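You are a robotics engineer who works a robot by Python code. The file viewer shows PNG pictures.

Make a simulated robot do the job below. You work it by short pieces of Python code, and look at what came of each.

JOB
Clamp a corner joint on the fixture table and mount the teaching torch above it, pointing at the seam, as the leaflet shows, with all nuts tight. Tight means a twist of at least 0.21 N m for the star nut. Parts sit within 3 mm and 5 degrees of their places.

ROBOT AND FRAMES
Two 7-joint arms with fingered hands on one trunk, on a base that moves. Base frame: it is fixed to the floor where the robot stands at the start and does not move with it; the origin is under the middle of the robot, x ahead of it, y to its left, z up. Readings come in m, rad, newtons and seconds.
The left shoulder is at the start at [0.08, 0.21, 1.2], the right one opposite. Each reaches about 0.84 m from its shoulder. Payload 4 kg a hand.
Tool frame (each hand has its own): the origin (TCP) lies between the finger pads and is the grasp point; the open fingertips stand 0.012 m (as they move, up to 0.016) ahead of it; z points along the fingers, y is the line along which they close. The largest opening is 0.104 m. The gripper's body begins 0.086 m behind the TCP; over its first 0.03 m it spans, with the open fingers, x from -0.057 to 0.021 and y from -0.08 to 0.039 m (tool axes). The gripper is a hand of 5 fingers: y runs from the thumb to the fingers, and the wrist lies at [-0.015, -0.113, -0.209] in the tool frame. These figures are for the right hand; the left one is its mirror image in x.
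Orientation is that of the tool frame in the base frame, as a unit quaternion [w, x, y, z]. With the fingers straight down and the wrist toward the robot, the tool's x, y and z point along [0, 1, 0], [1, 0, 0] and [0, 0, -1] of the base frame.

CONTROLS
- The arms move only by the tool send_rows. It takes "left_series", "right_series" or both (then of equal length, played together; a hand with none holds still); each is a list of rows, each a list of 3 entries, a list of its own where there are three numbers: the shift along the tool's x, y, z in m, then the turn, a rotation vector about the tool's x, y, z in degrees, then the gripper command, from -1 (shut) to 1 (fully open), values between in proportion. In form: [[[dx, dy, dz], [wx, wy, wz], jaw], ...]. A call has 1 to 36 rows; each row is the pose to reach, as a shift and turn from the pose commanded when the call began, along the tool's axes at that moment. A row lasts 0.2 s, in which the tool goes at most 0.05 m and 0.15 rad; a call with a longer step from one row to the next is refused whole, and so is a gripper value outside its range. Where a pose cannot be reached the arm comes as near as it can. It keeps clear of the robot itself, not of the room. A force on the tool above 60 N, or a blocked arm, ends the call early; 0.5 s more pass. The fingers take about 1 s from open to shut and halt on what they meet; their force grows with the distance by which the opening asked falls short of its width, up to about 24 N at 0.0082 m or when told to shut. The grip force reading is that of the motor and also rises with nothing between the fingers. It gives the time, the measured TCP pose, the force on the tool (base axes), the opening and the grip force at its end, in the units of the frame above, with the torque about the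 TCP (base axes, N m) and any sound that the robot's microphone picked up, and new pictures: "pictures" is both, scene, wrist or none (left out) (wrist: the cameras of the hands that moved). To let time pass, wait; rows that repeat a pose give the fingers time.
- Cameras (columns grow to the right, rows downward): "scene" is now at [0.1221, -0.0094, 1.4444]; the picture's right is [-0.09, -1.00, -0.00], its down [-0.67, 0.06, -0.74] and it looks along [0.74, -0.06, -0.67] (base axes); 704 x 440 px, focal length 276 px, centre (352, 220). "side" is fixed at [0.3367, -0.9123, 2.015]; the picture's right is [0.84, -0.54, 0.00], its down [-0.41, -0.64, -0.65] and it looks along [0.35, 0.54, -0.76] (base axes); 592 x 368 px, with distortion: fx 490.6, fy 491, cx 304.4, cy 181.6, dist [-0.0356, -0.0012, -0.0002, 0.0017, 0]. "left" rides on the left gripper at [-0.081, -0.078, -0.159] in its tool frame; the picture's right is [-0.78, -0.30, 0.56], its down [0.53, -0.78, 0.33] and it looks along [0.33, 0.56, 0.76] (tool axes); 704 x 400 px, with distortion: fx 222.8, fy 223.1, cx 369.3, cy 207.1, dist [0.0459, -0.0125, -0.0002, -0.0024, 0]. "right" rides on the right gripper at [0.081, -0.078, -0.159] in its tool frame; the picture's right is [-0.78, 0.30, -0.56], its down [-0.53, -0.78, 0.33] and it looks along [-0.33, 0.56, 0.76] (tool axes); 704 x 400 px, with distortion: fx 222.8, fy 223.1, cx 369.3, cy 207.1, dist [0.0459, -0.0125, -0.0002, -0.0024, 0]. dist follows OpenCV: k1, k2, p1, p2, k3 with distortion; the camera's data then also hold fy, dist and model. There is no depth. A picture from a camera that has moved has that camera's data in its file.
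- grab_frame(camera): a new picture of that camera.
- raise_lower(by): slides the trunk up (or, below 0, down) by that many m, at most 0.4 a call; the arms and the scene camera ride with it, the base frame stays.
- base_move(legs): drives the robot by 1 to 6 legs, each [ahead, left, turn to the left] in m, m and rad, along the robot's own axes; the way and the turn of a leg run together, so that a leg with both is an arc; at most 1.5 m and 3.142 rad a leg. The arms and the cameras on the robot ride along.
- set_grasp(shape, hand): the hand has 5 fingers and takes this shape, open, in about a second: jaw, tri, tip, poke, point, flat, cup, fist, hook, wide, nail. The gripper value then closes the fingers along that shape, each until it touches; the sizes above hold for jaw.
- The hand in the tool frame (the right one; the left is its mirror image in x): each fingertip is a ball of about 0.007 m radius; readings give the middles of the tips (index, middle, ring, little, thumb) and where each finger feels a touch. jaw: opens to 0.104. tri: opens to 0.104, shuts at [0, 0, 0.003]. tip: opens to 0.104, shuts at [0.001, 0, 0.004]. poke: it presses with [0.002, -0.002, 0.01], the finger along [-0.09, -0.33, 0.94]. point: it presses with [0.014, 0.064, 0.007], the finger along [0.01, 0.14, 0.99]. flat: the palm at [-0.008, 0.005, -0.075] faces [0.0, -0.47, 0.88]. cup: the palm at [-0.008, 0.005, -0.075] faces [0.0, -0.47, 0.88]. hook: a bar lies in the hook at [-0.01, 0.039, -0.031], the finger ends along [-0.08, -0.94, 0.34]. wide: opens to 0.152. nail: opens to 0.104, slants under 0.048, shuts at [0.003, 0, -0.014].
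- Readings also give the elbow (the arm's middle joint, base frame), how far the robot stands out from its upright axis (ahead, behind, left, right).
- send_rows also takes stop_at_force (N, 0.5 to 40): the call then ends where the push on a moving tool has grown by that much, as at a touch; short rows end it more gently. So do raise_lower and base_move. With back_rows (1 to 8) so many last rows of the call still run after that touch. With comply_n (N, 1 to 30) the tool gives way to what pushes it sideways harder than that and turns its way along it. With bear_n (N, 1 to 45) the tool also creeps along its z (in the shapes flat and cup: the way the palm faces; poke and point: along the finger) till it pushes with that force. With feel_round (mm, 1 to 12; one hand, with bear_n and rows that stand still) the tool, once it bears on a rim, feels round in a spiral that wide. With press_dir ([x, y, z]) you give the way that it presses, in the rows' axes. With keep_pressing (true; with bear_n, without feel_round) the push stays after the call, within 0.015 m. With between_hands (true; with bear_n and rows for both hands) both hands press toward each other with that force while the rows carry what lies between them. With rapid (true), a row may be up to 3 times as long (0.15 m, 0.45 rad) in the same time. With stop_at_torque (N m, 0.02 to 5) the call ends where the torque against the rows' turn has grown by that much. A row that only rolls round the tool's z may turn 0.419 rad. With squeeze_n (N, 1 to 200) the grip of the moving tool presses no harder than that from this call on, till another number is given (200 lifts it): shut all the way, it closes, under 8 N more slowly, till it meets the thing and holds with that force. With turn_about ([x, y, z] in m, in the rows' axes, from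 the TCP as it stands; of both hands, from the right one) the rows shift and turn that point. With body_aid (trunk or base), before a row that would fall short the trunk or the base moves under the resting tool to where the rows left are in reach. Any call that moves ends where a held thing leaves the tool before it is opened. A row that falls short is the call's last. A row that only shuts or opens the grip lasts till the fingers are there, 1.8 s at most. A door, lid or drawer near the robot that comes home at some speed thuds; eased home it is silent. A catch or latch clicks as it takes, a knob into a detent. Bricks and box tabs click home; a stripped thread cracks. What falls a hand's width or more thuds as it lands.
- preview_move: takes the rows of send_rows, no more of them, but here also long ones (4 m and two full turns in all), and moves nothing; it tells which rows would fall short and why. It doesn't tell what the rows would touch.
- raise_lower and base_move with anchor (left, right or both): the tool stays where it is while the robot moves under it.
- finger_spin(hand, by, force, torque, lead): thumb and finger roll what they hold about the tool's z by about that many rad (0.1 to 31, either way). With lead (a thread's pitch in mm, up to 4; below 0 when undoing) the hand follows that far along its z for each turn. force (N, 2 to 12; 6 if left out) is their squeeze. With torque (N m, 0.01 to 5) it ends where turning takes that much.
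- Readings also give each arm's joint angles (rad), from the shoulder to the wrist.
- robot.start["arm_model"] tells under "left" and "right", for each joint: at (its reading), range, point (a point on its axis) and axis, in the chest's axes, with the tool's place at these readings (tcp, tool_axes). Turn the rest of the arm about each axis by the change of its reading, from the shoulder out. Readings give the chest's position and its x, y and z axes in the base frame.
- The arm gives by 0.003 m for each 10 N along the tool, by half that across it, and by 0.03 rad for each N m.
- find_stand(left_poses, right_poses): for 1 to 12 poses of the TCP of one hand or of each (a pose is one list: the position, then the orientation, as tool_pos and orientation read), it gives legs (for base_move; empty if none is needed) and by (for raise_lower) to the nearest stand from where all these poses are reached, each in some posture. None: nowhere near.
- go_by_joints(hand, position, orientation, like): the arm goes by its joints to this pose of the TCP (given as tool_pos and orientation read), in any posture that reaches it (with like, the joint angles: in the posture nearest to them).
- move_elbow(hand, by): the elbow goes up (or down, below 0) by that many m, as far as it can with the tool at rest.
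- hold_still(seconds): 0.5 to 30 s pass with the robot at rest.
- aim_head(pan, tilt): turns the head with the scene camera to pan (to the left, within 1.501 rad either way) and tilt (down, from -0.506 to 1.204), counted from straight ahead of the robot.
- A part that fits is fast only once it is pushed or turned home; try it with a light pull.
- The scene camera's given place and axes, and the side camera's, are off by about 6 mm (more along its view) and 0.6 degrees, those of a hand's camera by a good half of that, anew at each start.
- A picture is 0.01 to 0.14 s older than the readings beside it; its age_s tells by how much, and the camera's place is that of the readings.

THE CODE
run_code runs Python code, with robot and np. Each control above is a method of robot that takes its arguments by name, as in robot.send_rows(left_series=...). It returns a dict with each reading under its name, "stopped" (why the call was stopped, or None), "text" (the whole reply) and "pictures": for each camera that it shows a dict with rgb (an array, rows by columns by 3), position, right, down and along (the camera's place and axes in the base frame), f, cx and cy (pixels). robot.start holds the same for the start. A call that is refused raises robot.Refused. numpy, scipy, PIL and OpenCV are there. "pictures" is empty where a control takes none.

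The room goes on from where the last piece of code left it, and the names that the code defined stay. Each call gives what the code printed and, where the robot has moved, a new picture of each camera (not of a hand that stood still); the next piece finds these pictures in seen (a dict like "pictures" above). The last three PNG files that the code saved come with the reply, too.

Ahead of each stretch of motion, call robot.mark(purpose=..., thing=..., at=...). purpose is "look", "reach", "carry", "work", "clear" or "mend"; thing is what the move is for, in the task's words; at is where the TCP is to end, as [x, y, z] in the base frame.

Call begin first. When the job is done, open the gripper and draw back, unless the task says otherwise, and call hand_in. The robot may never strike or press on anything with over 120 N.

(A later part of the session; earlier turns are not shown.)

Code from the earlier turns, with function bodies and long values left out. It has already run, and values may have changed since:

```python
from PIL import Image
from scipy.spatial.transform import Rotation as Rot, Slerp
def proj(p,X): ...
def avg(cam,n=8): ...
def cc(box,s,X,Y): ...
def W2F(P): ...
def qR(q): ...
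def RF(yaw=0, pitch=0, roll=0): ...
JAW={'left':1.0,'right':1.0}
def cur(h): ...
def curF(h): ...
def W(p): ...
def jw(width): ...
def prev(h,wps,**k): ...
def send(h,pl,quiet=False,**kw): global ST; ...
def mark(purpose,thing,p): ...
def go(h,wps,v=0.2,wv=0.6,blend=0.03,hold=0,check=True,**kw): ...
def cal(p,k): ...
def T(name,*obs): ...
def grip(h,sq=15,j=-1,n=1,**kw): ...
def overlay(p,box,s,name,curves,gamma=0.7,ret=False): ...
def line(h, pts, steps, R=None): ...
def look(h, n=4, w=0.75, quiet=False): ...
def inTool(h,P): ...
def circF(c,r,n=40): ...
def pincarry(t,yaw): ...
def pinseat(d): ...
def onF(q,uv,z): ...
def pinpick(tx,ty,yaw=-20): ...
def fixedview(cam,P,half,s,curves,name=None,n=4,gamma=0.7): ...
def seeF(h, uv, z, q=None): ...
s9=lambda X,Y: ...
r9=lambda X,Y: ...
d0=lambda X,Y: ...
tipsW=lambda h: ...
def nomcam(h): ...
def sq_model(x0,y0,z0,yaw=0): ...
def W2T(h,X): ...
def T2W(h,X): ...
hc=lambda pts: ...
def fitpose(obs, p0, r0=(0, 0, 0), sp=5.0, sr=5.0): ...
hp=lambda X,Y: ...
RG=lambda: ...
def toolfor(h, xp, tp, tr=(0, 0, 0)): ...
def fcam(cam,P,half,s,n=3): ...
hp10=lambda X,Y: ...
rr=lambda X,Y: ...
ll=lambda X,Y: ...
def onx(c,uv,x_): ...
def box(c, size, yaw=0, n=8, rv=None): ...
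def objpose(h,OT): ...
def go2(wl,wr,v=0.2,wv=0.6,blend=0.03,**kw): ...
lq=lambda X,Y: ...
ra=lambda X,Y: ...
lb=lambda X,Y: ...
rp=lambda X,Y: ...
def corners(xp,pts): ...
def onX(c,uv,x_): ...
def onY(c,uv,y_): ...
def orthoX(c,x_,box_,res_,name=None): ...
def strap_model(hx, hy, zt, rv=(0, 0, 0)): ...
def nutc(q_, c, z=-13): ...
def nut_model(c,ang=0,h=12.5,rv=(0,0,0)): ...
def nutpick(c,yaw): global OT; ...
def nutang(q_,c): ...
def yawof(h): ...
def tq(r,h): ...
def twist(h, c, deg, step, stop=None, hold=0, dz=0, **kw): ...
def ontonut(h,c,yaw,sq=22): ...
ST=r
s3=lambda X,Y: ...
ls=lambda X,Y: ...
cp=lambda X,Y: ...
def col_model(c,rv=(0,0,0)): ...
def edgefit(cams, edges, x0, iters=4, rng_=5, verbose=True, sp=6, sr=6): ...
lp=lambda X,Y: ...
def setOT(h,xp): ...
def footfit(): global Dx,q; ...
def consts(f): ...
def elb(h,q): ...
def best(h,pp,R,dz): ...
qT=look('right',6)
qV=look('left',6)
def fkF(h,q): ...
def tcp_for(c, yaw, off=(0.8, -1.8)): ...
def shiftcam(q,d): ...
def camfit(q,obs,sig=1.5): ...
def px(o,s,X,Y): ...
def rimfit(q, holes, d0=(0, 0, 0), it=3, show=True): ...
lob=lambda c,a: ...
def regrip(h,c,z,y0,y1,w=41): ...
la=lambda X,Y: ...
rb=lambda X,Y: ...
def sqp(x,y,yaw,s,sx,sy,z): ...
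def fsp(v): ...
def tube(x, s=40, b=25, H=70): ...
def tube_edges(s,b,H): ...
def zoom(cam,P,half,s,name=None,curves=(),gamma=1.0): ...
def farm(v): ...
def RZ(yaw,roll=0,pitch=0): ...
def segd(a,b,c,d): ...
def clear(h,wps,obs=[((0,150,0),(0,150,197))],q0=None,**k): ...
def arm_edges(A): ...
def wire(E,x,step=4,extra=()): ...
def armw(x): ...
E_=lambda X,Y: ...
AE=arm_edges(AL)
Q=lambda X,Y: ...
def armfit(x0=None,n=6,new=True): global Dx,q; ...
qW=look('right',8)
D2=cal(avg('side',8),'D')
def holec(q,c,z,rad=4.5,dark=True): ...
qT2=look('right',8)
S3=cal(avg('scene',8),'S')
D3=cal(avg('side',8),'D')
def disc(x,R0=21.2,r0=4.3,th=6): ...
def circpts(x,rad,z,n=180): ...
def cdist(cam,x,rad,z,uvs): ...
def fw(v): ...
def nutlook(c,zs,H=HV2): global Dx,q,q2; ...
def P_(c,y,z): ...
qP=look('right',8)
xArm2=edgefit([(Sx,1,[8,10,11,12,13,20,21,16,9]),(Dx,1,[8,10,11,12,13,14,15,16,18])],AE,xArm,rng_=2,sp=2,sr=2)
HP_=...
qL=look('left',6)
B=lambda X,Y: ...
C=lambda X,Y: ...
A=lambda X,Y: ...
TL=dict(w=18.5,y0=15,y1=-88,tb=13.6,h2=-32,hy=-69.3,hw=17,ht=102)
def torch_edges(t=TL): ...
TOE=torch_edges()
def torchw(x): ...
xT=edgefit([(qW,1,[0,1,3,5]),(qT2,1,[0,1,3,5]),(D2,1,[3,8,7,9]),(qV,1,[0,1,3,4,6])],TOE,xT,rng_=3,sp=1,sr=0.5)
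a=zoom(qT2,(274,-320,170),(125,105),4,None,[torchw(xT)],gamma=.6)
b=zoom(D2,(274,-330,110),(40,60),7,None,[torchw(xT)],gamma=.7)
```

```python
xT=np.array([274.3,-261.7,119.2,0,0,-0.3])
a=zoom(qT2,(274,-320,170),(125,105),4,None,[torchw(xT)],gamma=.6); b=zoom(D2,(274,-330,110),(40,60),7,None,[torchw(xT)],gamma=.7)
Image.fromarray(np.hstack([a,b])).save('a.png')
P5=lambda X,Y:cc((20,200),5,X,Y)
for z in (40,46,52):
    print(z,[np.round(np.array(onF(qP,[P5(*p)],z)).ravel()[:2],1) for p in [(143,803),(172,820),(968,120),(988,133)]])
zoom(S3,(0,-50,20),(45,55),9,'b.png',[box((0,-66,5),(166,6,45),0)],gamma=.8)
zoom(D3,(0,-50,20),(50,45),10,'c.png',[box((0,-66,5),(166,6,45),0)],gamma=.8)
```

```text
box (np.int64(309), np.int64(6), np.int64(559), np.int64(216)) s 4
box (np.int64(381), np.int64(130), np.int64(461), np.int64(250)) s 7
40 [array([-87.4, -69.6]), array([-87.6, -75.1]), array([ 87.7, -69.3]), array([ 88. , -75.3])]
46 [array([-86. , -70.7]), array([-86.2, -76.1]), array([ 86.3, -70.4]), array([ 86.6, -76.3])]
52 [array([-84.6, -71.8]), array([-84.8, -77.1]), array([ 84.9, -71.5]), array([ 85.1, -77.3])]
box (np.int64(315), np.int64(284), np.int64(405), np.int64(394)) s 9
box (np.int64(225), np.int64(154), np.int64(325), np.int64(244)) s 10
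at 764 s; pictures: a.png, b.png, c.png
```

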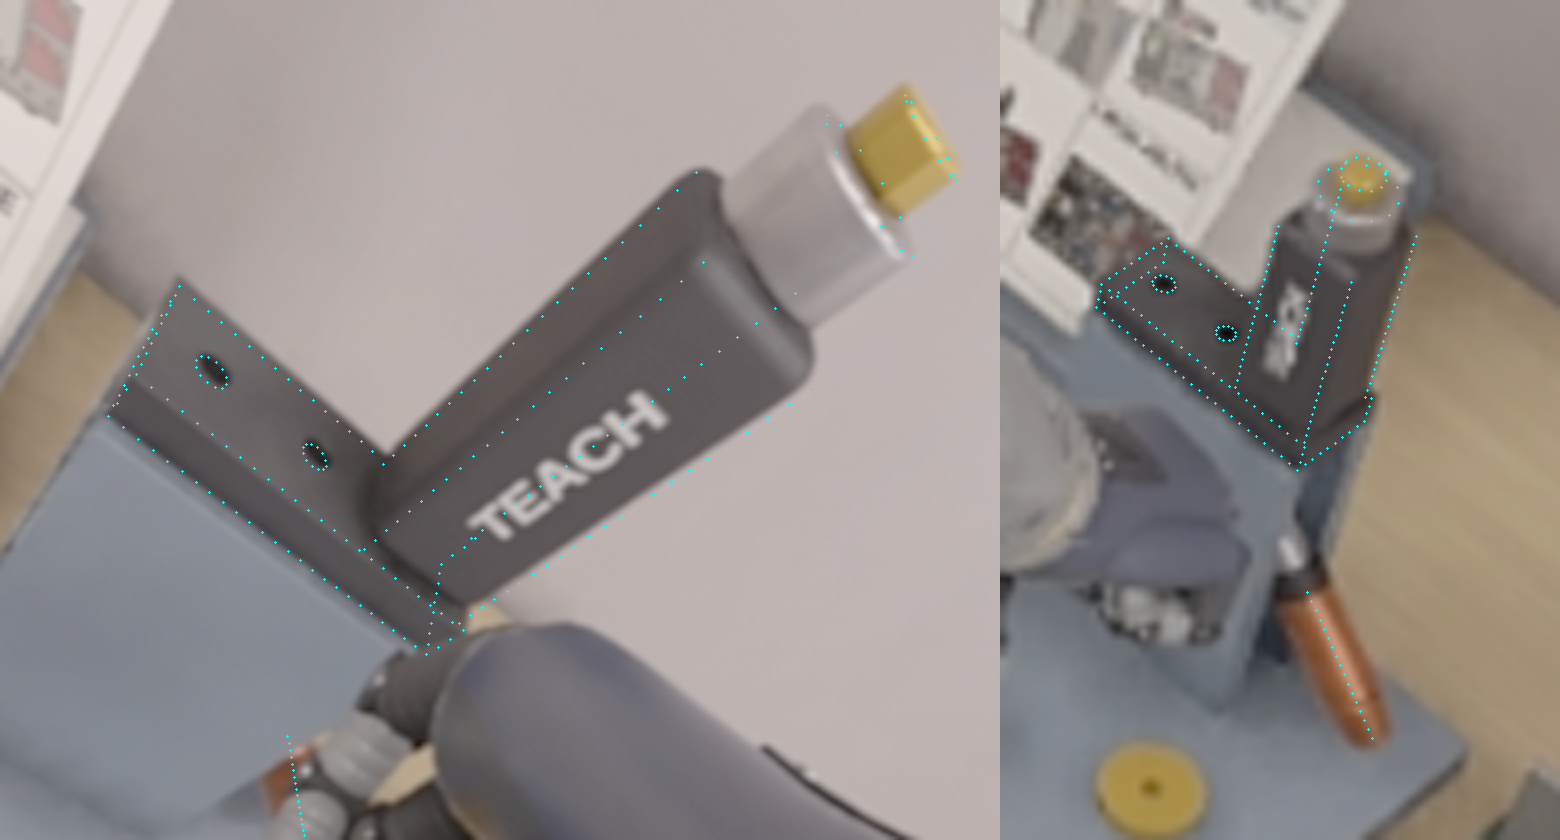

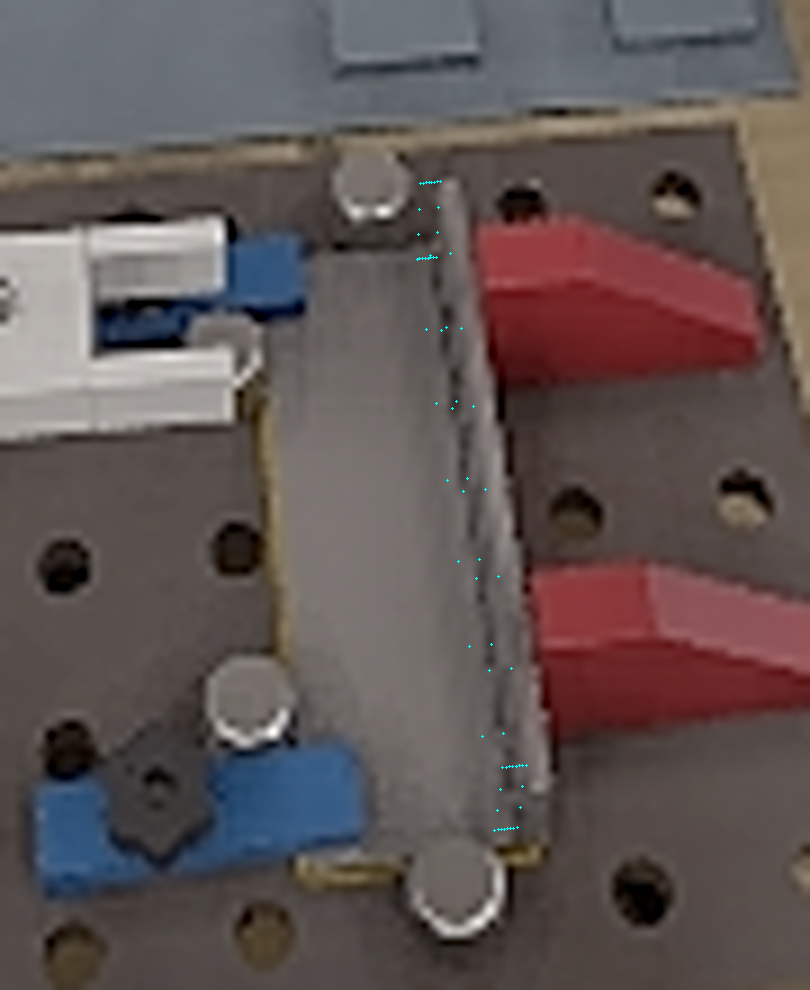

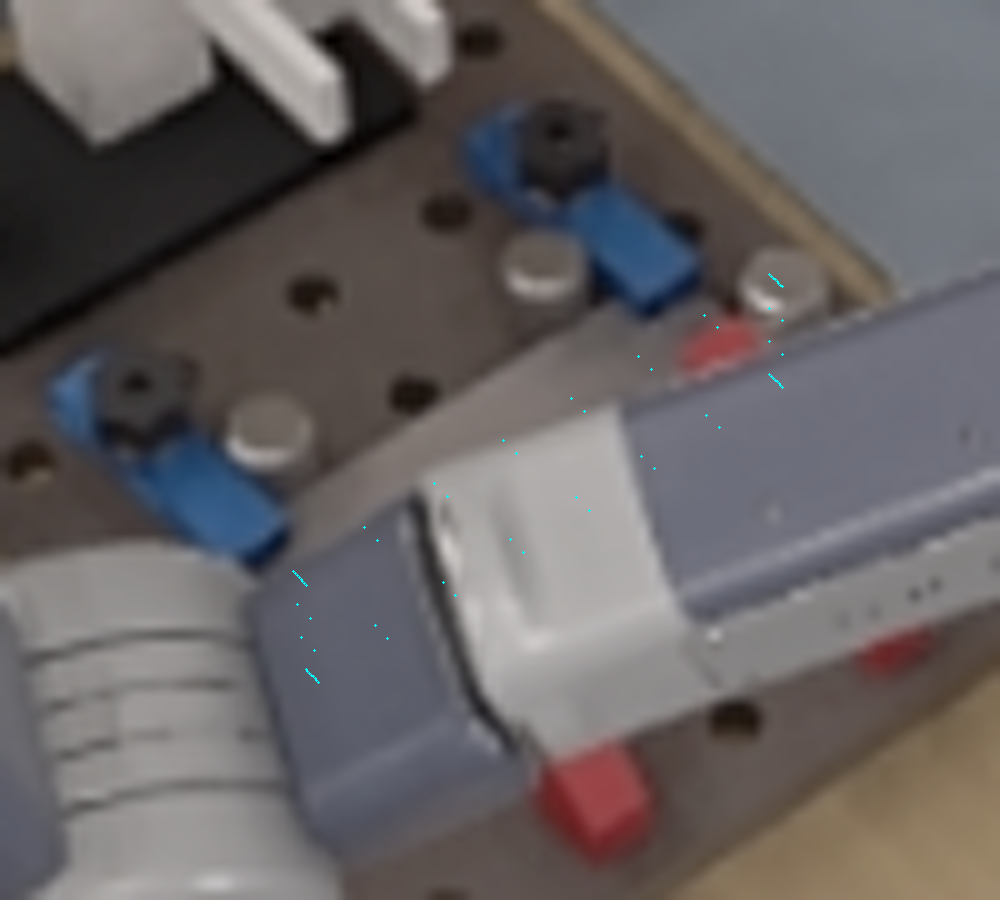

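```python
h='right'
Rt=RZ(-0.3,15); pt=np.array([275.2,-331.8,204])
mark('reach','teaching torch',pt)
r=robot.set_grasp(shape='tri',hand='right'); JAW['right']=1
wps=[((200,-310,300),RZ(0,10),jw(70)),(pt+[-5,-8,92],Rt,jw(60)),(pt+[0,-3,55],Rt,jw(60))]
prev(h,wps+[(pt,Rt,jw(60))],v=0.16)
r=go(h,wps,v=0.16,hold=1)
q=look('right',6)
zoom(q,(274,-310,190),(110,90),5,'a.png',[torchw(xT),np.array(tipsW(h))],gamma=.6)
print(elb(h,ST['right_joint angles']),np.round(W2F(np.array(tipsW(h)))*1000,1))
```

```text
13 every row is in reach
right fingertips at the last pose, as now bent (base frame): [[1.102, -0.387, 1.108], [1.098, -0.403, 1.101], [1.042, -0.44, 1.155], [1.042, -0.452, 1.159], [0.986, -0.407, 1.107]]
t 768.3
  R F [ 272.9 -336.1  259.9] ypr [-0.3 -0.1 14.8] f [-0.1, 0.9, 0.2] tq [0.0, -0.02, 0.02] w 59.7 gf 0.0
  look 0 holes; cam-reading [ 0.2  0.7 -0.9] -> F [ 273.  -335.7  259.4]
box (np.int64(215), np.int64(166), np.int64(435), np.int64(346)) s 5
[array([ -82., -257.,  350.]), array([ 157., -402.,  460.])] [[ 309.6 -325.9  257.6]
 [ 309.6 -341.3  253. ]
 [ 265.5 -374.6  305.9]
 [ 264.  -386.5  309.3]
 [ 236.2 -335.1  256.3]]
at 768 s; pictures: scene, right, side, a.png
```

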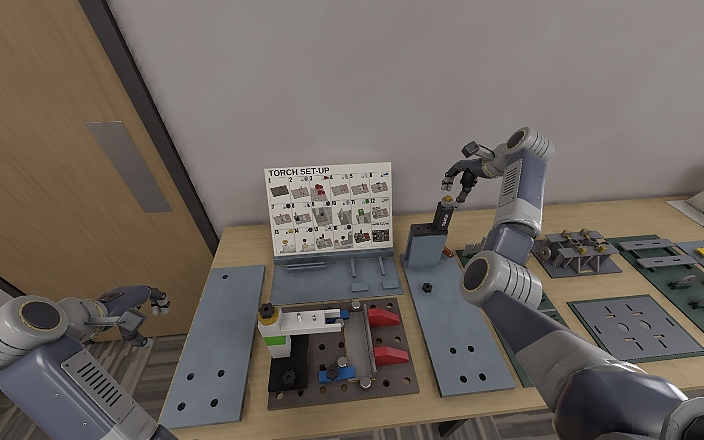

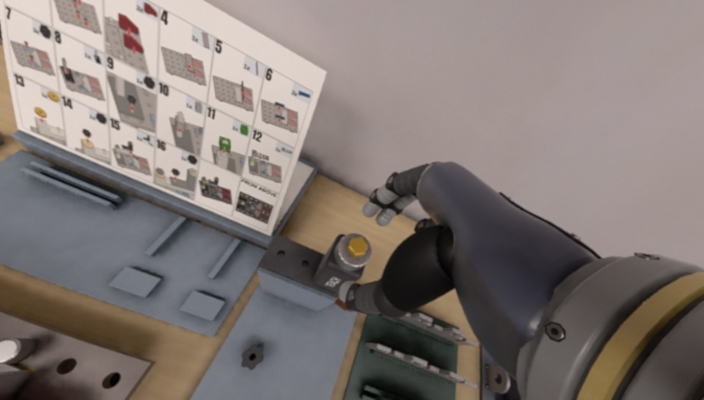

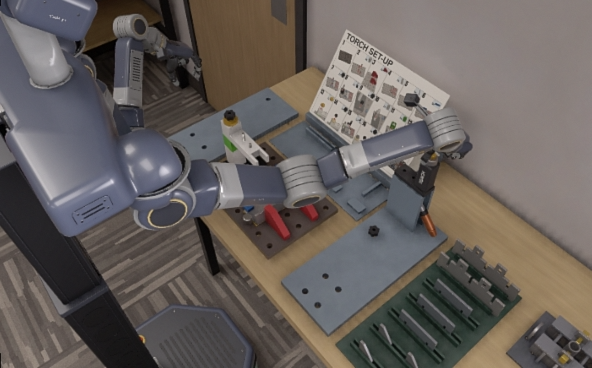

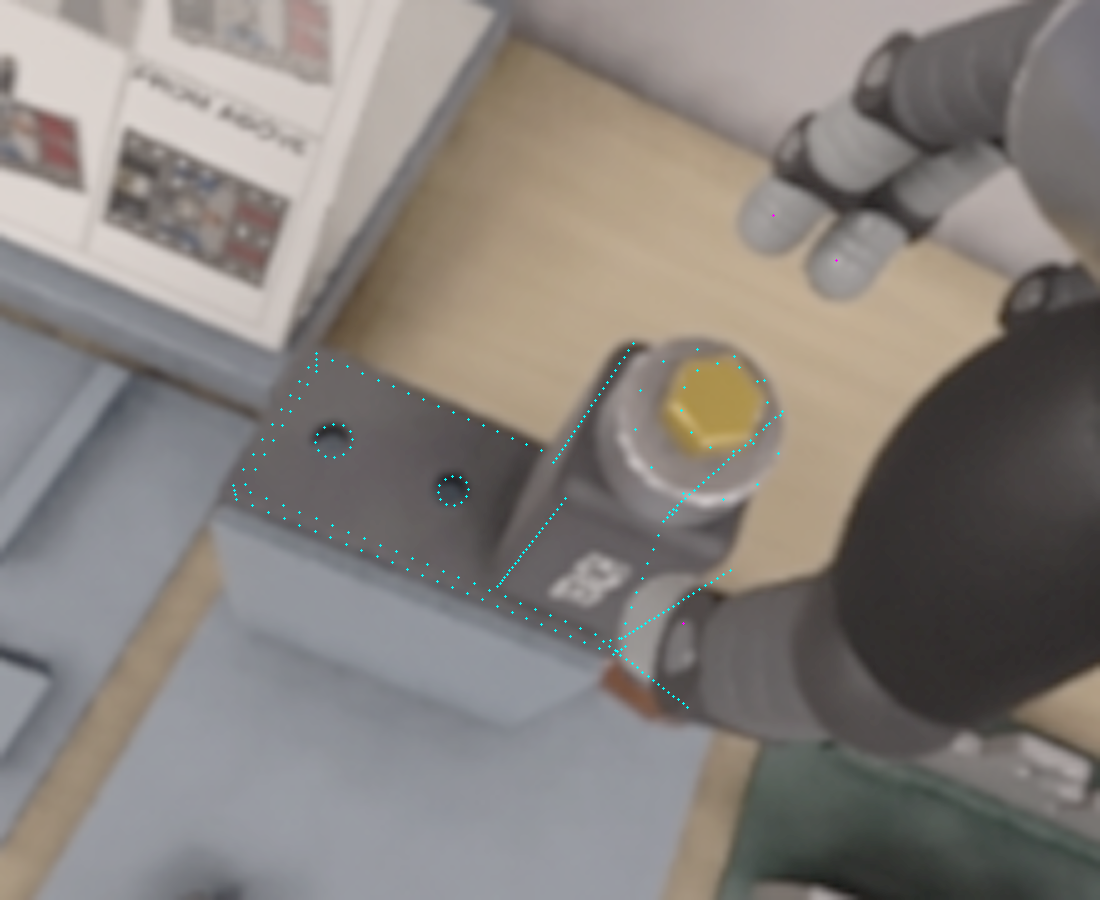

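```python
r=go(h,[(pt+[0,0,24],Rt,jw(60))],v=0.08)
r=send(h,line(h,[pt],[5],R=Rt),stop_at_force=3)
if not r['stopped']:
    grip(h,30,n=2)
    q=look('right',6)
    def holeuv(q,P,rad=7):
        u=proj(q,W(P))[0]; g=q['rgb'].astype(float).mean(2)
        for it in range(4):
            x0,y0=int(round(u[0])),int(round(u[1])); ys,xs=np.mgrid[y0-rad-2:y0+rad+3,x0-rad-2:x0+rad+3]; v=g[ys,xs]; rr_=np.hypot(xs-u[0],ys-u[1])
            bg=np.median(v[(rr_>rad-1)&(rr_<rad+2)]); lo=v[rr_<rad-1].min(); w=np.clip((bg-v)/(bg-lo)*2-0.5,0,1)*(rr_<rad)
            u=np.array([(w*xs).sum(),(w*ys).sum()])/w.sum()
        return u
    for P in [(274.3,-261.7,132.8),(274.1,-293.7,132.8)]:
        u=holeuv(q,P); print(u,onF(q,[u],132.8))
    zoom(q,(274,-300,170),(100,80),6,'a.png',[torchw(xT),np.array(tipsW(h))],gamma=.6)
```

```text
t 769.6
  R F [ 276.7 -330.5  226.9] ypr [-0.3 -0.1 14.8] f [-0.4, 0.0, -0.3] tq [-0.01, -0.01, -0.02] w 59.7 gf 0.2
t 771.0
  R F [ 274.7 -331.7  205. ] ypr [-0.5  0.1 15.3] f [0.6, -0.8, -0.3] tq [-0.01, 0.01, 0.04] w 59.7 gf 0.1
t 773.1
  R F [ 275.1 -331.6  205.1] ypr [-0.5  0.1 15.3] f [1.6, -0.4, -0.3] tq [0.01, -0.02, -0.02] w 28.4 gf 24.2
  > right_touch: [[0.009, 0.0194, 0.004], [-0.0086, 0.0191, 0.0043], -, -, [-0.0004, -0.0194, 0.0034]]
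  tips [[9.2, 23.2, 3.8], [-9.0, 25.0, 4.2], [-0.6, -23.5, 2.6]]
  look 0 holes; cam-reading [-0.1  0.9 -1.8] -> F [ 275.1 -331.1  204.2]
[284.7969 241.2266] [[ 275.3157 -259.9558  132.8   ]]
[313.5968 253.6889] [[ 274.8957 -292.5993  132.8   ]]
box (np.int64(225), np.int64(165), np.int64(425), np.int64(325)) s 6
at 773 s; pictures: scene, right, side, a.png
```

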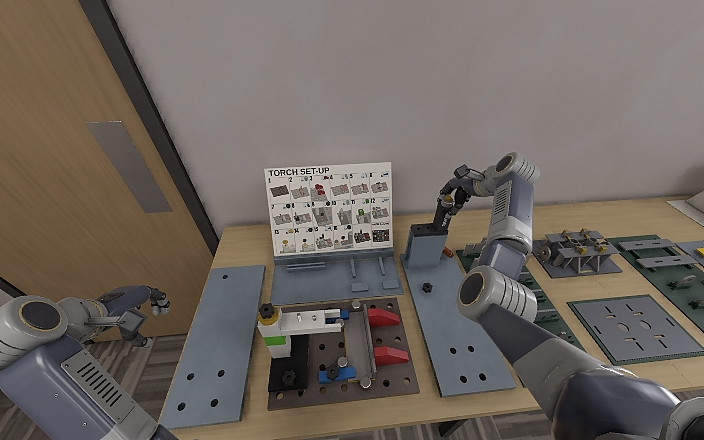

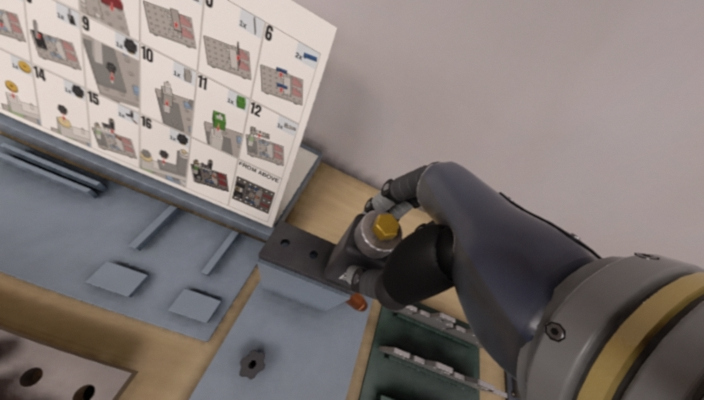

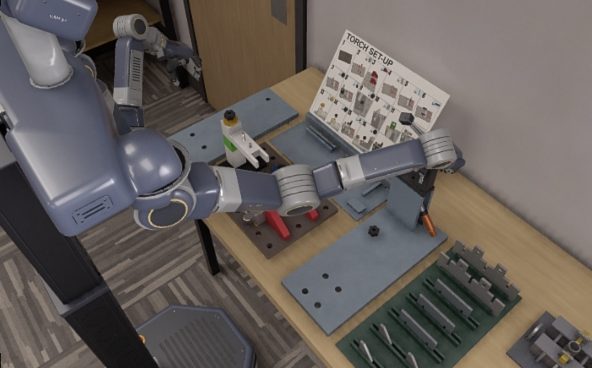

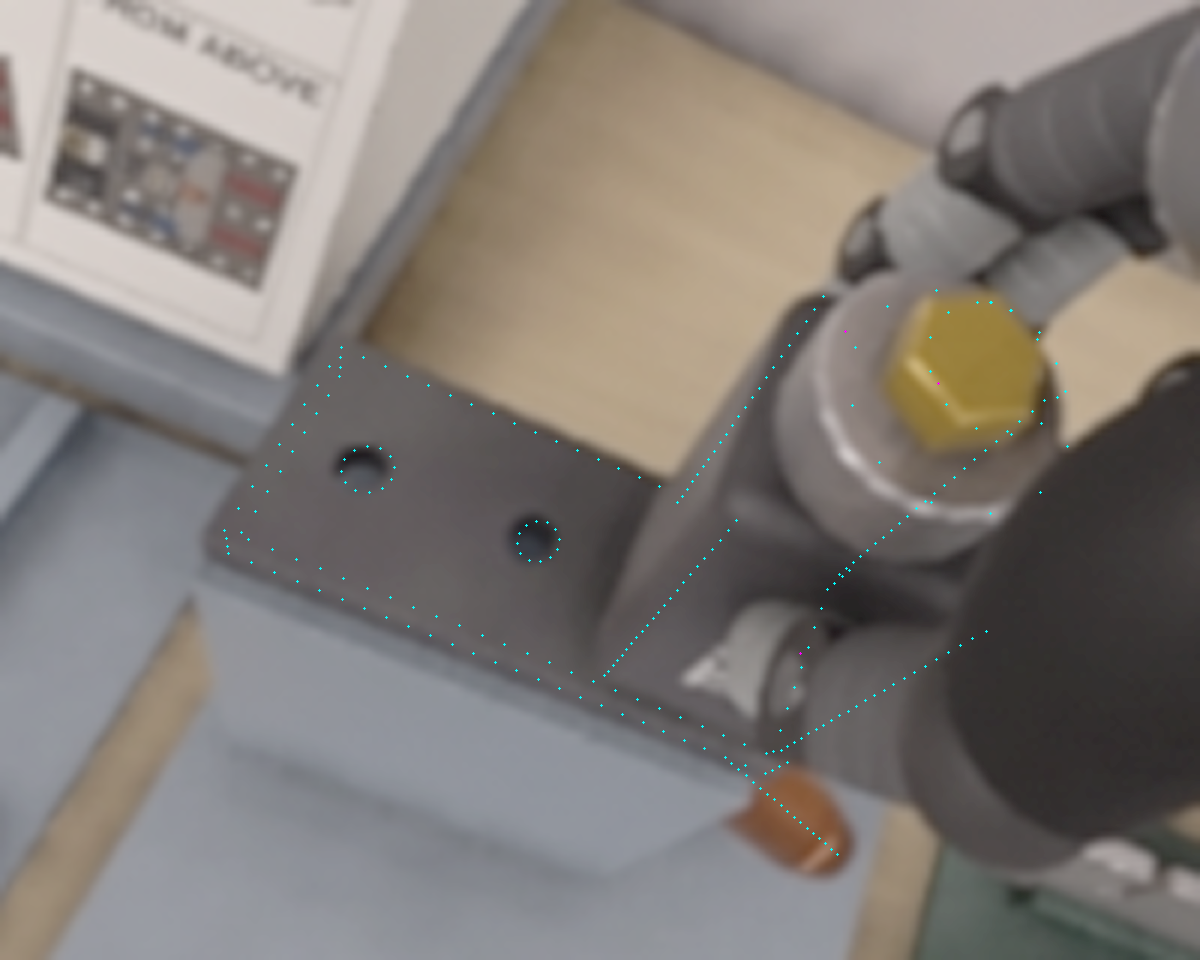

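```python
qRef=q
xT0=np.array([274.6,-261.0,119.2,0,0,-0.5]); OT=setOT(h,xT0)
TL['y0']=16.3; TOE=torch_edges()
mark('carry','teaching torch',(0,18,236))
c=curF(h); R0=cur(h)[1]
r=send(h,line(h,[c+[0,0,10],c+[0,-6,30]],[5,10]))
q=look('right',6); xo=objpose(h,OT); print(xo)
zoom(q,np.array(xo[:3])+[0,-38,50],(100,80),6,'a.png',[torchw(xo),np.array(tipsW(h))],gamma=.6)
```

```text
t 774.5
  R F [ 275.1 -337.7  233.9] ypr [-0.5 -0.  15.3] f [-0.2, 0.9, -6.0] tq [-0.01, -0.01, 0.02] w 27.7 gf 24.0
  > right_touch: [[0.0099, 0.0186, 0.004], [-0.0094, 0.0189, 0.004], -, -, [0.0003, -0.019, 0.0024]]
  look 0 holes; cam-reading [-0.7 -0.8  1.7] -> F [ 274.6 -338.1  234.7]
[ 273.7528 -267.9921  149.6819   -0.0492    0.2559   -0.4988]
box (np.int64(224), np.int64(165), np.int64(424), np.int64(325)) s 6
at 775 s; pictures: scene, right, side, a.png
```

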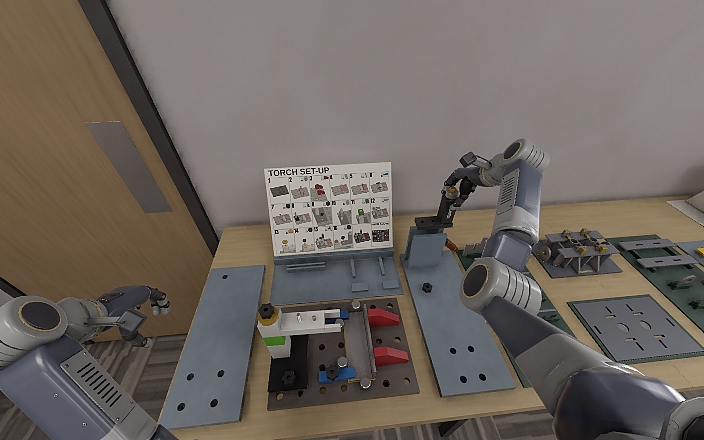

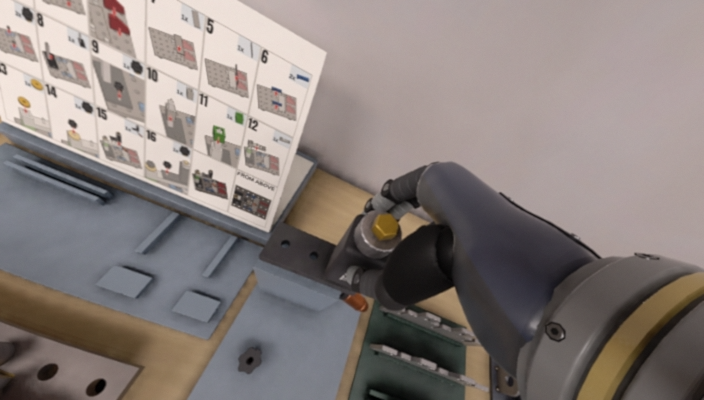

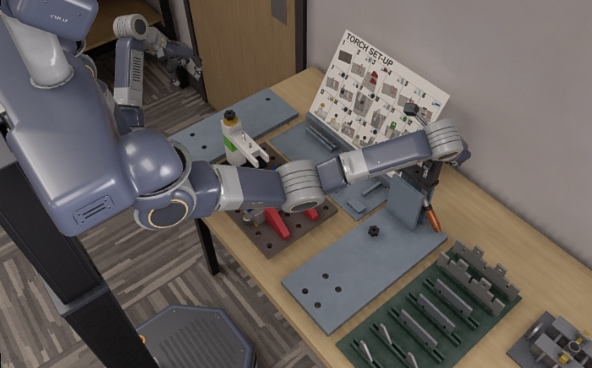

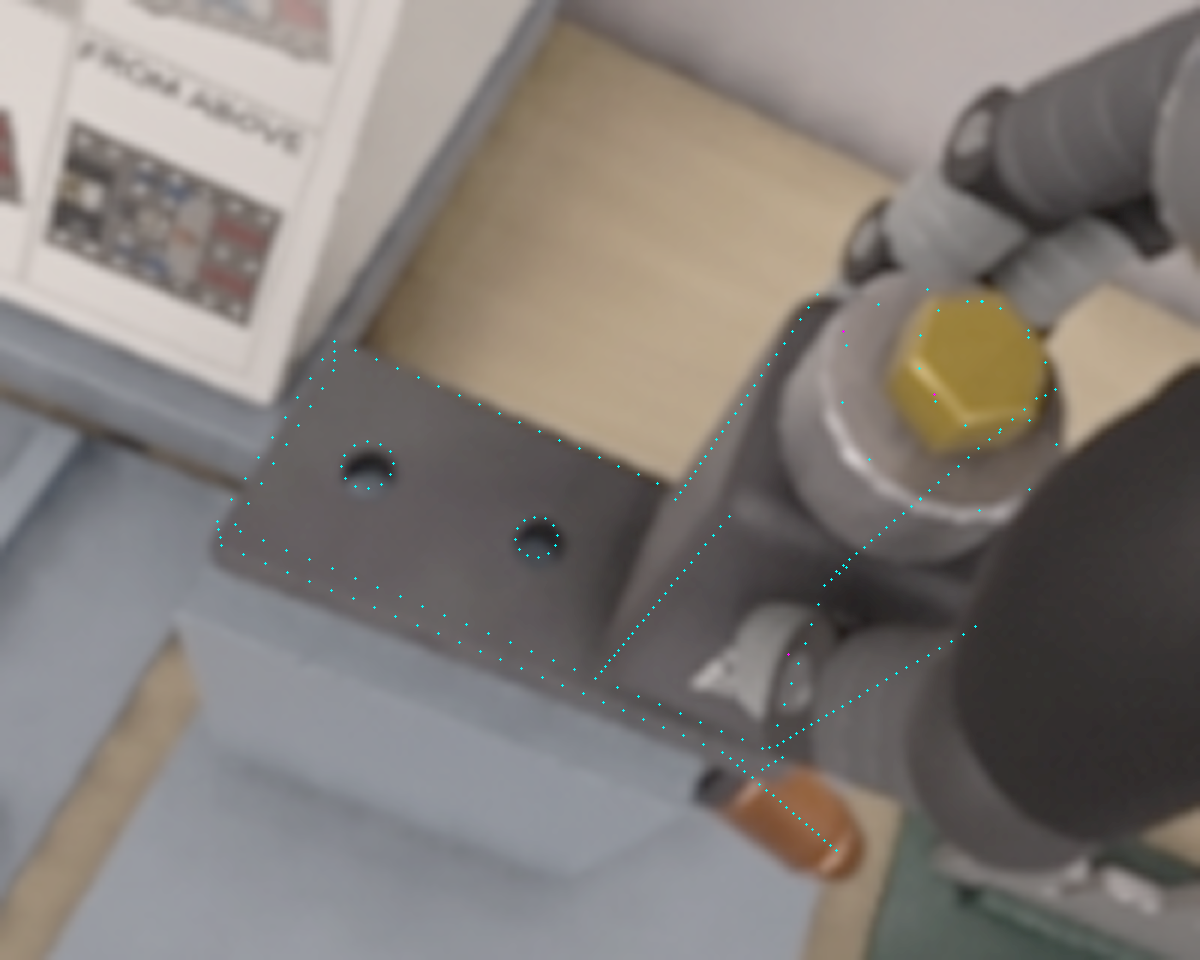

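```python
xA_=np.array([0,149.3,127.4,0,0,-0.9])
Rm=Rot.from_euler('z',-0.9,degrees=True).as_matrix()
studP=xA_[:3]+Rm@np.array([0,-61.7,23.8]); pinP=xA_[:3]+Rm@np.array([0,-93.8,23.8]); print(studP,pinP)
p,R=toolfor(h,xo,studP+[-0.7,-45,55],(0,0,-0.9)); print(p)
c=curF(h); R0=cur(h)[1]
wps=[((c[0],-374,272),R0,-1),((250,-380,296),R0,-1),((110,-335,296),R,-1),((p[0]+5,-210,294),R,-1),((p[0],-110,p[2]),R,-1),(p,R,-1)]
clear(h,wps,v=0.14); prev(h,wps,v=0.14,blend=0.025)
```

```text
[ -0.9691  87.6076 151.2   ] [ -1.4733  55.5116 151.2   ]
[ -1.6436 -27.5367 291.1886]
0 [ 275. -343.  240.] elb [ -84. -263.  346.] wr [ 161. -411.  438.] q6 -1.35 d [447] 0.0
2 [ 268. -372.  274.] elb [ -78. -281.  367.] wr [ 155. -440.  472.] q6 -1.42 d [470] 0.0
4 [ 227. -373.  296.] elb [ -86. -273.  345.] wr [ 113. -441.  494.] q6 -1.6 d [456] 0.0
6 [ 175. -356.  296.] elb [-105. -254.  308.] wr [  60. -424.  494.] q6 -1.77 d [432] 0.0
8 [ 123. -338.  296.] elb [-124. -239.  281.] wr [   8. -405.  494.] q6 -1.9 d [417] 0.0
10 [  82. -302.  295.] elb [-145. -219.  258.] wr [ -33. -370.  493.] q6 -2.0 d [401] 0.0
12 [  46. -260.  295.] elb [-192. -257.  227.] wr [ -69. -328.  492.] q6 -2.01 d [451] 0.0
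14 [  12. -217.  294.] elb [-221. -276.  215.] wr [-103. -285.  492.] q6 -2.01 d [477] 0.0
16 [   1. -165.  293.] elb [-223. -264.  212.] wr [-114. -233.  490.] q6 -2.0 d [457] 0.0
18 [  -1. -110.  291.] elb [-214. -248.  213.] wr [-116. -178.  489.] q6 -1.99 d [427] 0.0
20 [ -2. -55. 291.] elb [-198. -229.  220.] wr [-117. -122.  489.] q6 -1.97 d [394] 0.0
22 [ -2. -28. 291.] elb [-189. -218.  224.] wr [-117.  -95.  489.] q6 -1.97 d [377] 0.0
23 every row is in reach
right fingertips at the last pose, as now bent (base frame): [[0.76, -0.117, 1.194], [0.761, -0.134, 1.189], [0.736, -0.17, 1.251], [0.737, -0.184, 1.254], [0.714, -0.13, 1.192]]
at 775 s; pictures: scene, side
```

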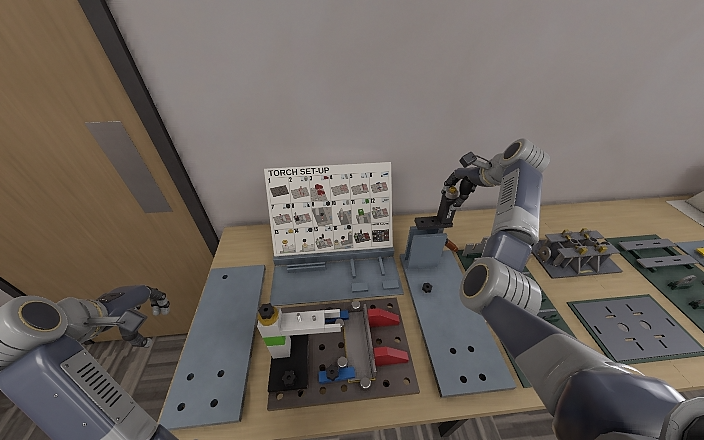

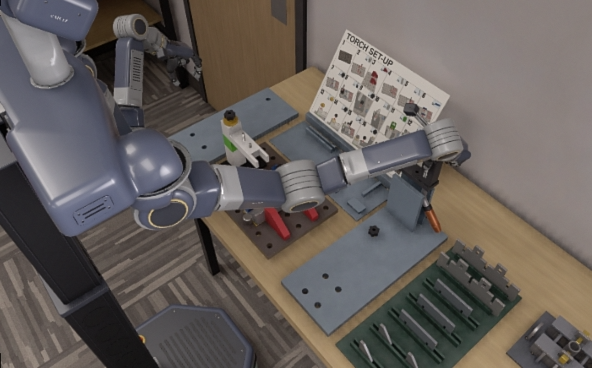

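```python
wps=[((c[0],-376,262),R0,-1),((248,-382,272),R0,-1),((110,-335,272),R,-1),((p[0]+5,-215,276),R,-1),((p[0],-115,p[2]),R,-1),(p,R,-1)]
r=go(h,wps,v=0.14,blend=0.025,hold=1)
print(elb(h,ST['right_joint angles']),ST['right_joint angles'])
q=look('right',6); xo=objpose(h,OT); print(xo)
Dx=cal(avg('side',8),'D'); Sx=cal(avg('scene',8),'S')
zoom(q,np.array(xo[:3])+[0,-10,0],(130,90),5,'a.png',[torchw(xo),armw(xA_)],gamma=.6)
a=zoom(Dx,np.array(xo[:3])+[0,-30,-20],(45,60),7,None,[torchw(xo),armw(xA_)],gamma=.7); b=zoom(Sx,np.array(xo[:3])+[0,-30,-20],(60,60),7,None,[torchw(xo),armw(xA_)],gamma=.7)
Image.fromarray(np.hstack([a,b])).save('b.png')
```

```text
t 780.0
  R F [ -0.3 -26.4 290.9] ypr [-0.7  0.4 15.3] f [-0.4, 0.1, -5.1] tq [-0.01, -0.03, -0.02] w 28.0 gf 24.3
  > right_touch: [[0.0088, 0.0195, 0.0036], [-0.0094, 0.0189, 0.0044], -, -, [-0.0003, -0.019, 0.0029]]
[array([-205., -189.,  216.]), array([-119.,  -94.,  488.])] [-0.18, 0.567, -0.321, 2.126, 0.052, -1.974, 0.656]
  look 3 holes; cam-reading [ 0.6 -0.8  0.3] -> F [  0.1 -27.1 291.1]
[  0.1391  43.2797 206.3282   0.1386  -0.2929  -0.6245]
box (np.int64(163), np.int64(160), np.int64(423), np.int64(340)) s 5
box (np.int64(213), np.int64(85), np.int64(303), np.int64(205)) s 7
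box (np.int64(272), np.int64(247), np.int64(392), np.int64(367)) s 7
at 780 s; pictures: scene, right, side, a.png, b.png
```

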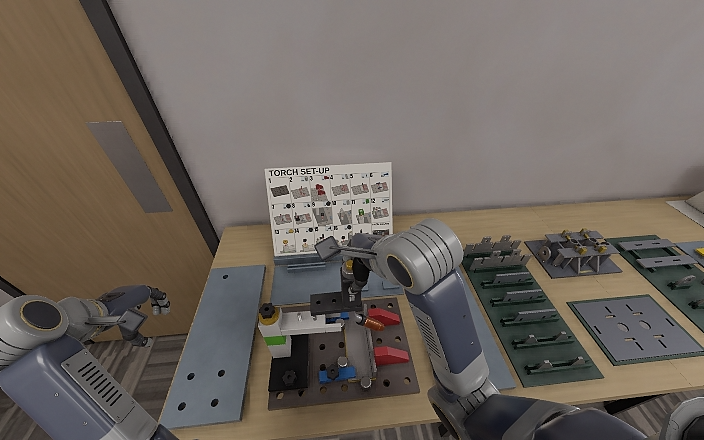

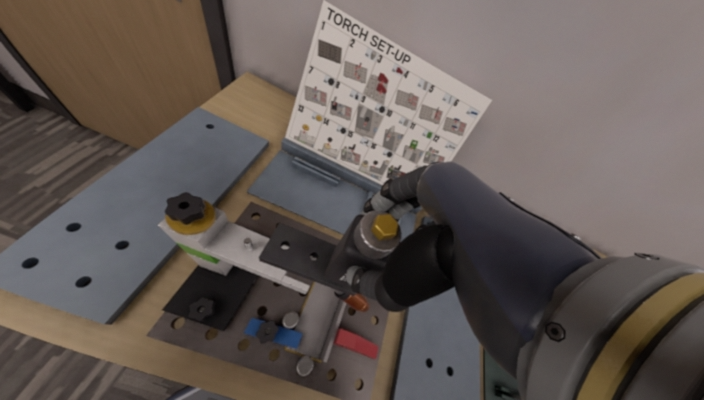

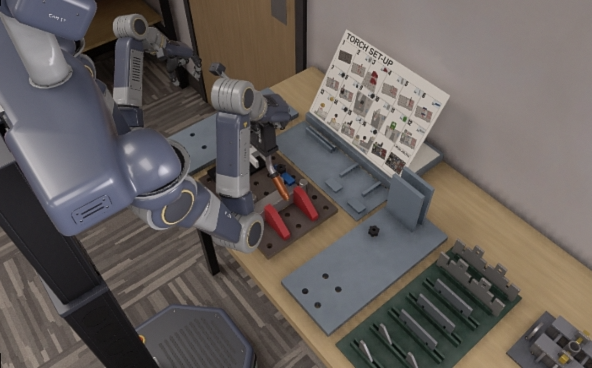

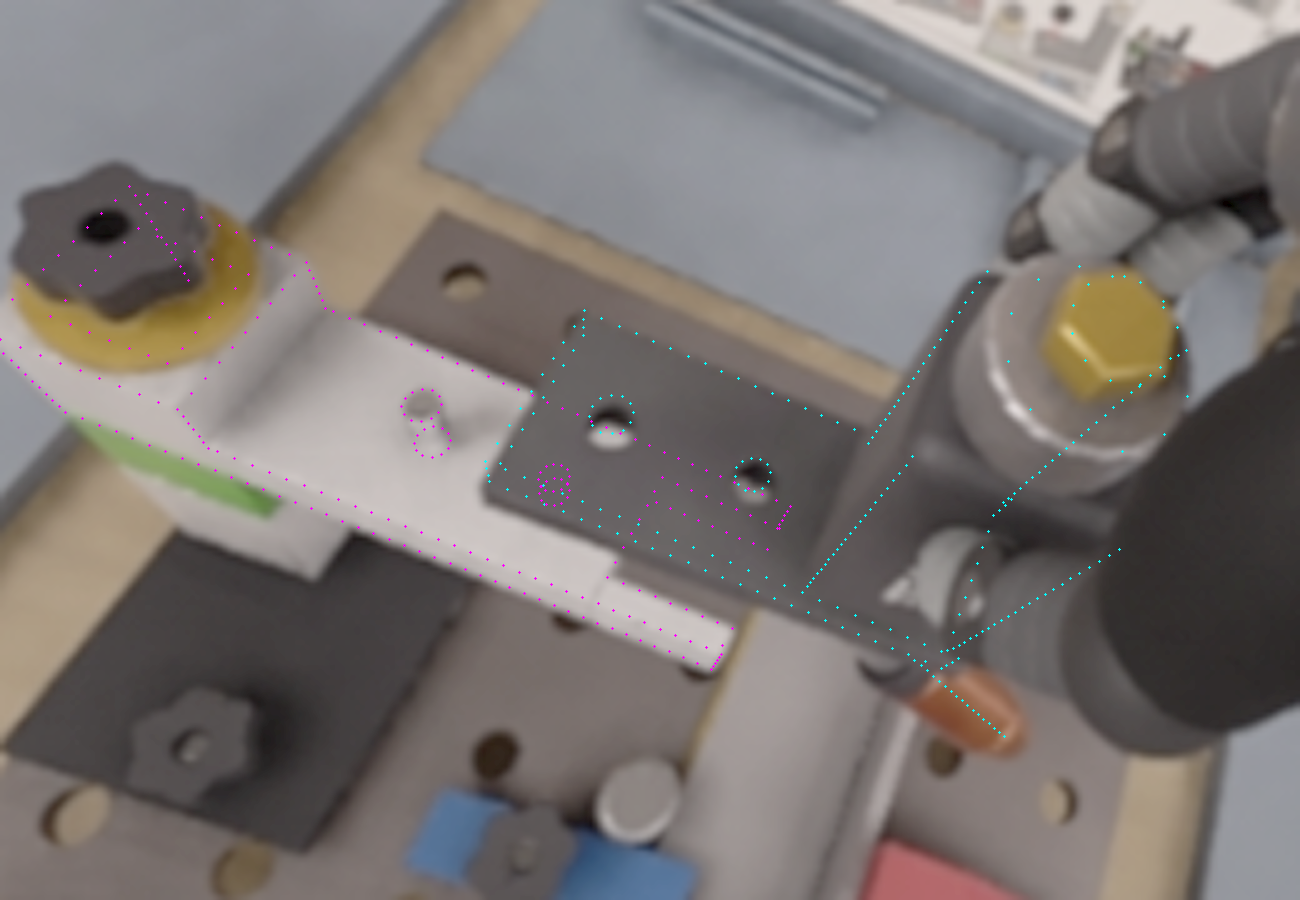

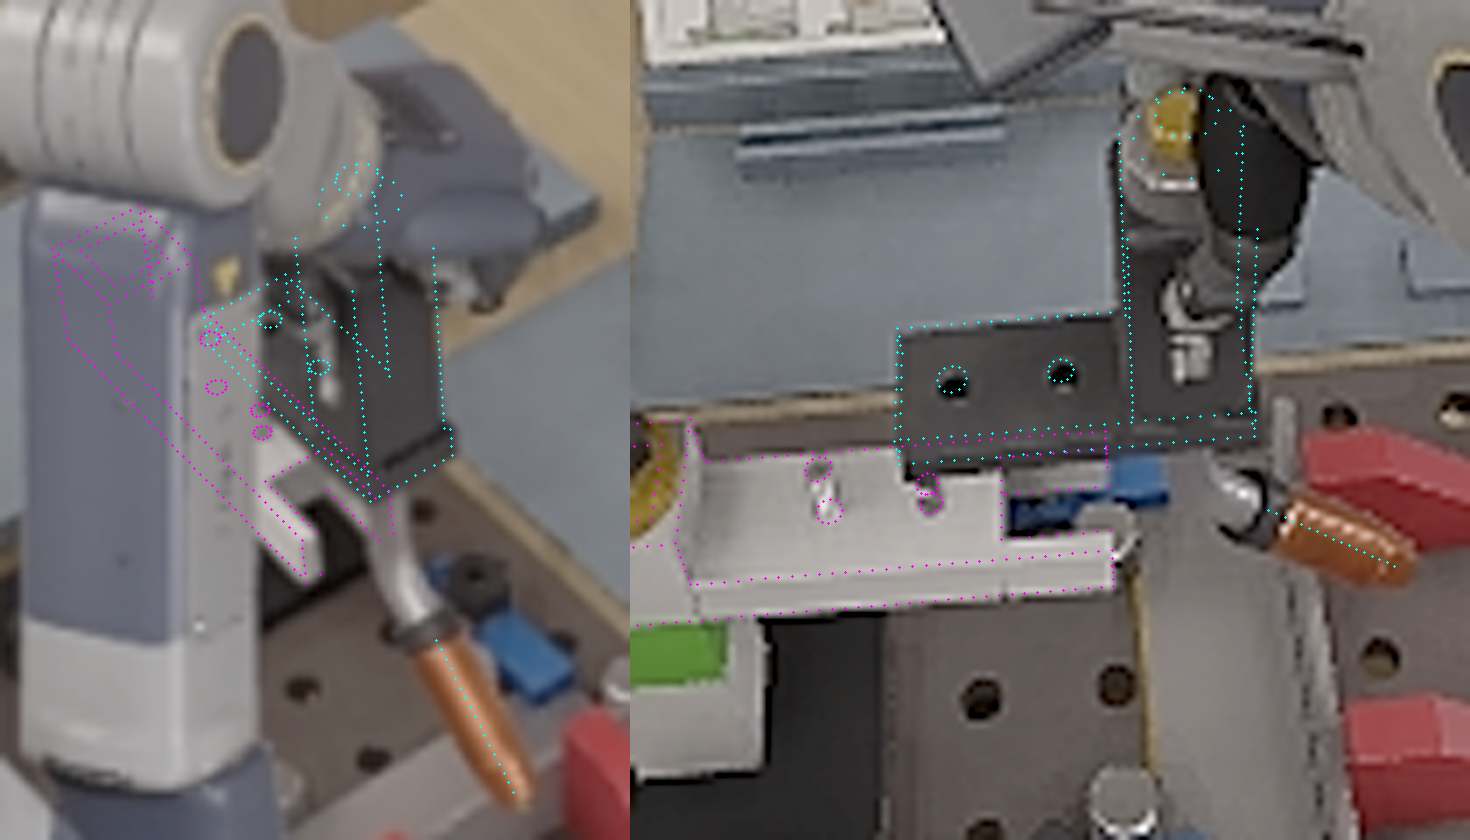

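```python
A=lambda X,Y:cc((163,160),5,X,Y); B=lambda X,Y:cc((272,247),7,X-630,Y); C=lambda X,Y:cc((213,85),7,X,Y)
HV4=[(x,y,0,7.75) for x,y in [(-100,150),(-100,100),(-100,50),(100,150),(-50,50),(-50,-150)][:5]]
q2,d=rimfit(q,HV4)
obs=[(q2,(0,0,13.6),A(611,427),0.5),(q2,(0,-32,13.6),A(753,482),0.5),(q2,(0,-68.8,131),A(1120,322),1.0),(q2,(0,-143,-130),A(1010,740),1.0),
     (Sx,(0,0,13.6),B(955,386),0.6),(Sx,(0,-32,13.6),B(1063,374),0.6),(Sx,(0,-143,-130),B(1405,570),1.2),(Dx,(0,-143,-130),C(518,798),0.8),(Dx,(-18.5,-88,0),C(375,503),0.8),(Dx,(18.5,-88,0),C(455,460),0.8)]
xt=np.array(fitpose(obs,xo[:3],xo[3:],sp=3,sr=2))
xa=edgefit([(q2,1,[9,10,8,13,20,1,2]),(Sx,1,[9,10,13,20,11,14])],AE,xA_,rng_=2,sp=1,sr=0.5)
print(corners(xa,[(0,-61.7,23.8),(0,-93.8,23.8)]))
print(onF(q2,[A(422,403)],177.7),onF(Sx,[B(820,467)],177.7),onF(Sx,[B(927,484)],163.5))
T('stud top',(q2,A(422,403)),(Sx,B(820,467)))
```

```text
rimfit [-0.07 -0.06 -1.47] 180 rms 0.46
pose [ -2.04  42.24 204.39  -0.55   0.27   0.58] res [-0.2 -0.9  0.3 -0.1  0.2  0.   0.4  0.   0.1  0.6  0.2  0.8 -0.3 -0.4 -0.2 -0.1 -0.6  0.5 -0.4 -0.2]
edgefit [ -0.32 148.9  127.63  -0.23  -0.16  -1.2 ] n 126 inl 0.83
[[ -1.6746  87.3076 151.67  ]
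 [ -2.3454  55.2148 151.796 ]]
[[ -0.9334  87.4409 177.7   ]] [[ -0.3227  87.1936 177.7   ]] [[ -1.4425  55.7286 163.5   ]]
stud top [ -1.5  86.9 179.8]  res [-0. -0.  0.  0.]
at 780 s; pictures: none, as the robot has not moved
```

```python
OT=setOT(h,xt)
p1,R=toolfor(h,xt,(-1.2,87.3,198),(0,0,-1.1)); p2,_=toolfor(h,xt,(-1.2,87.3,183),(0,0,-1.1))
r=go(h,[(p1+[0,-20,3],R,-1),(p1,R,-1),(p2,R,-1)],v=0.05,blend=0.008,hold=1)
q=look('right',8); q2,d=rimfit(q,HV4); xo=objpose(h,OT); print(xo)
Dx=cal(avg('side',8),'D'); Sx=cal(avg('scene',8),'S')
sp_=np.vstack([circF((-1.2,87.3,178.5),4),circF((-1.9,55.4,164),3.4)])
zoom(q2,np.array(xo[:3])+[0,-15,0],(55,40),11,'a.png',[torchw(xo),armw(xa),sp_],gamma=.6)
a=zoom(Dx,np.array(xo[:3])+[0,-60,-40],(45,60),7,None,[torchw(xo),armw(xa)],gamma=.7); b=zoom(Sx,np.array(xo[:3])+[0,-50,-20],(60,60),7,None,[torchw(xo),armw(xa)],gamma=.7)
Image.fromarray(np.hstack([a,b])).save('b.png')
```

```text
t 782.0
  R F [ -3.9  17.4 268. ] ypr [-2.2  0.7 15.8] f [0.7, -0.8, -5.3] tq [-0.01, -0.05, 0.0] w 28.0 gf 24.3
  > right_touch: [[0.009, 0.0185, 0.0037], [-0.0092, 0.0187, 0.0041], -, -, [0.0012, -0.0193, 0.0026]]
  look 3 holes; cam-reading [ 0.4 -0.  -1.3] -> F [ -3.6  17.3 267. ]
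rimfit [-0.11 -0.09  0.65] 174 rms 0.67
[ -3.3762  87.0885 180.5838  -0.2797  -0.055   -0.9292]
box (np.int64(242), np.int64(214), np.int64(352), np.int64(294)) s 11
box (np.int64(210), np.int64(95), np.int64(300), np.int64(215)) s 7
box (np.int64(262), np.int64(256), np.int64(382), np.int64(376)) s 7
at 782 s; pictures: scene, right, side, a.png, b.png
```

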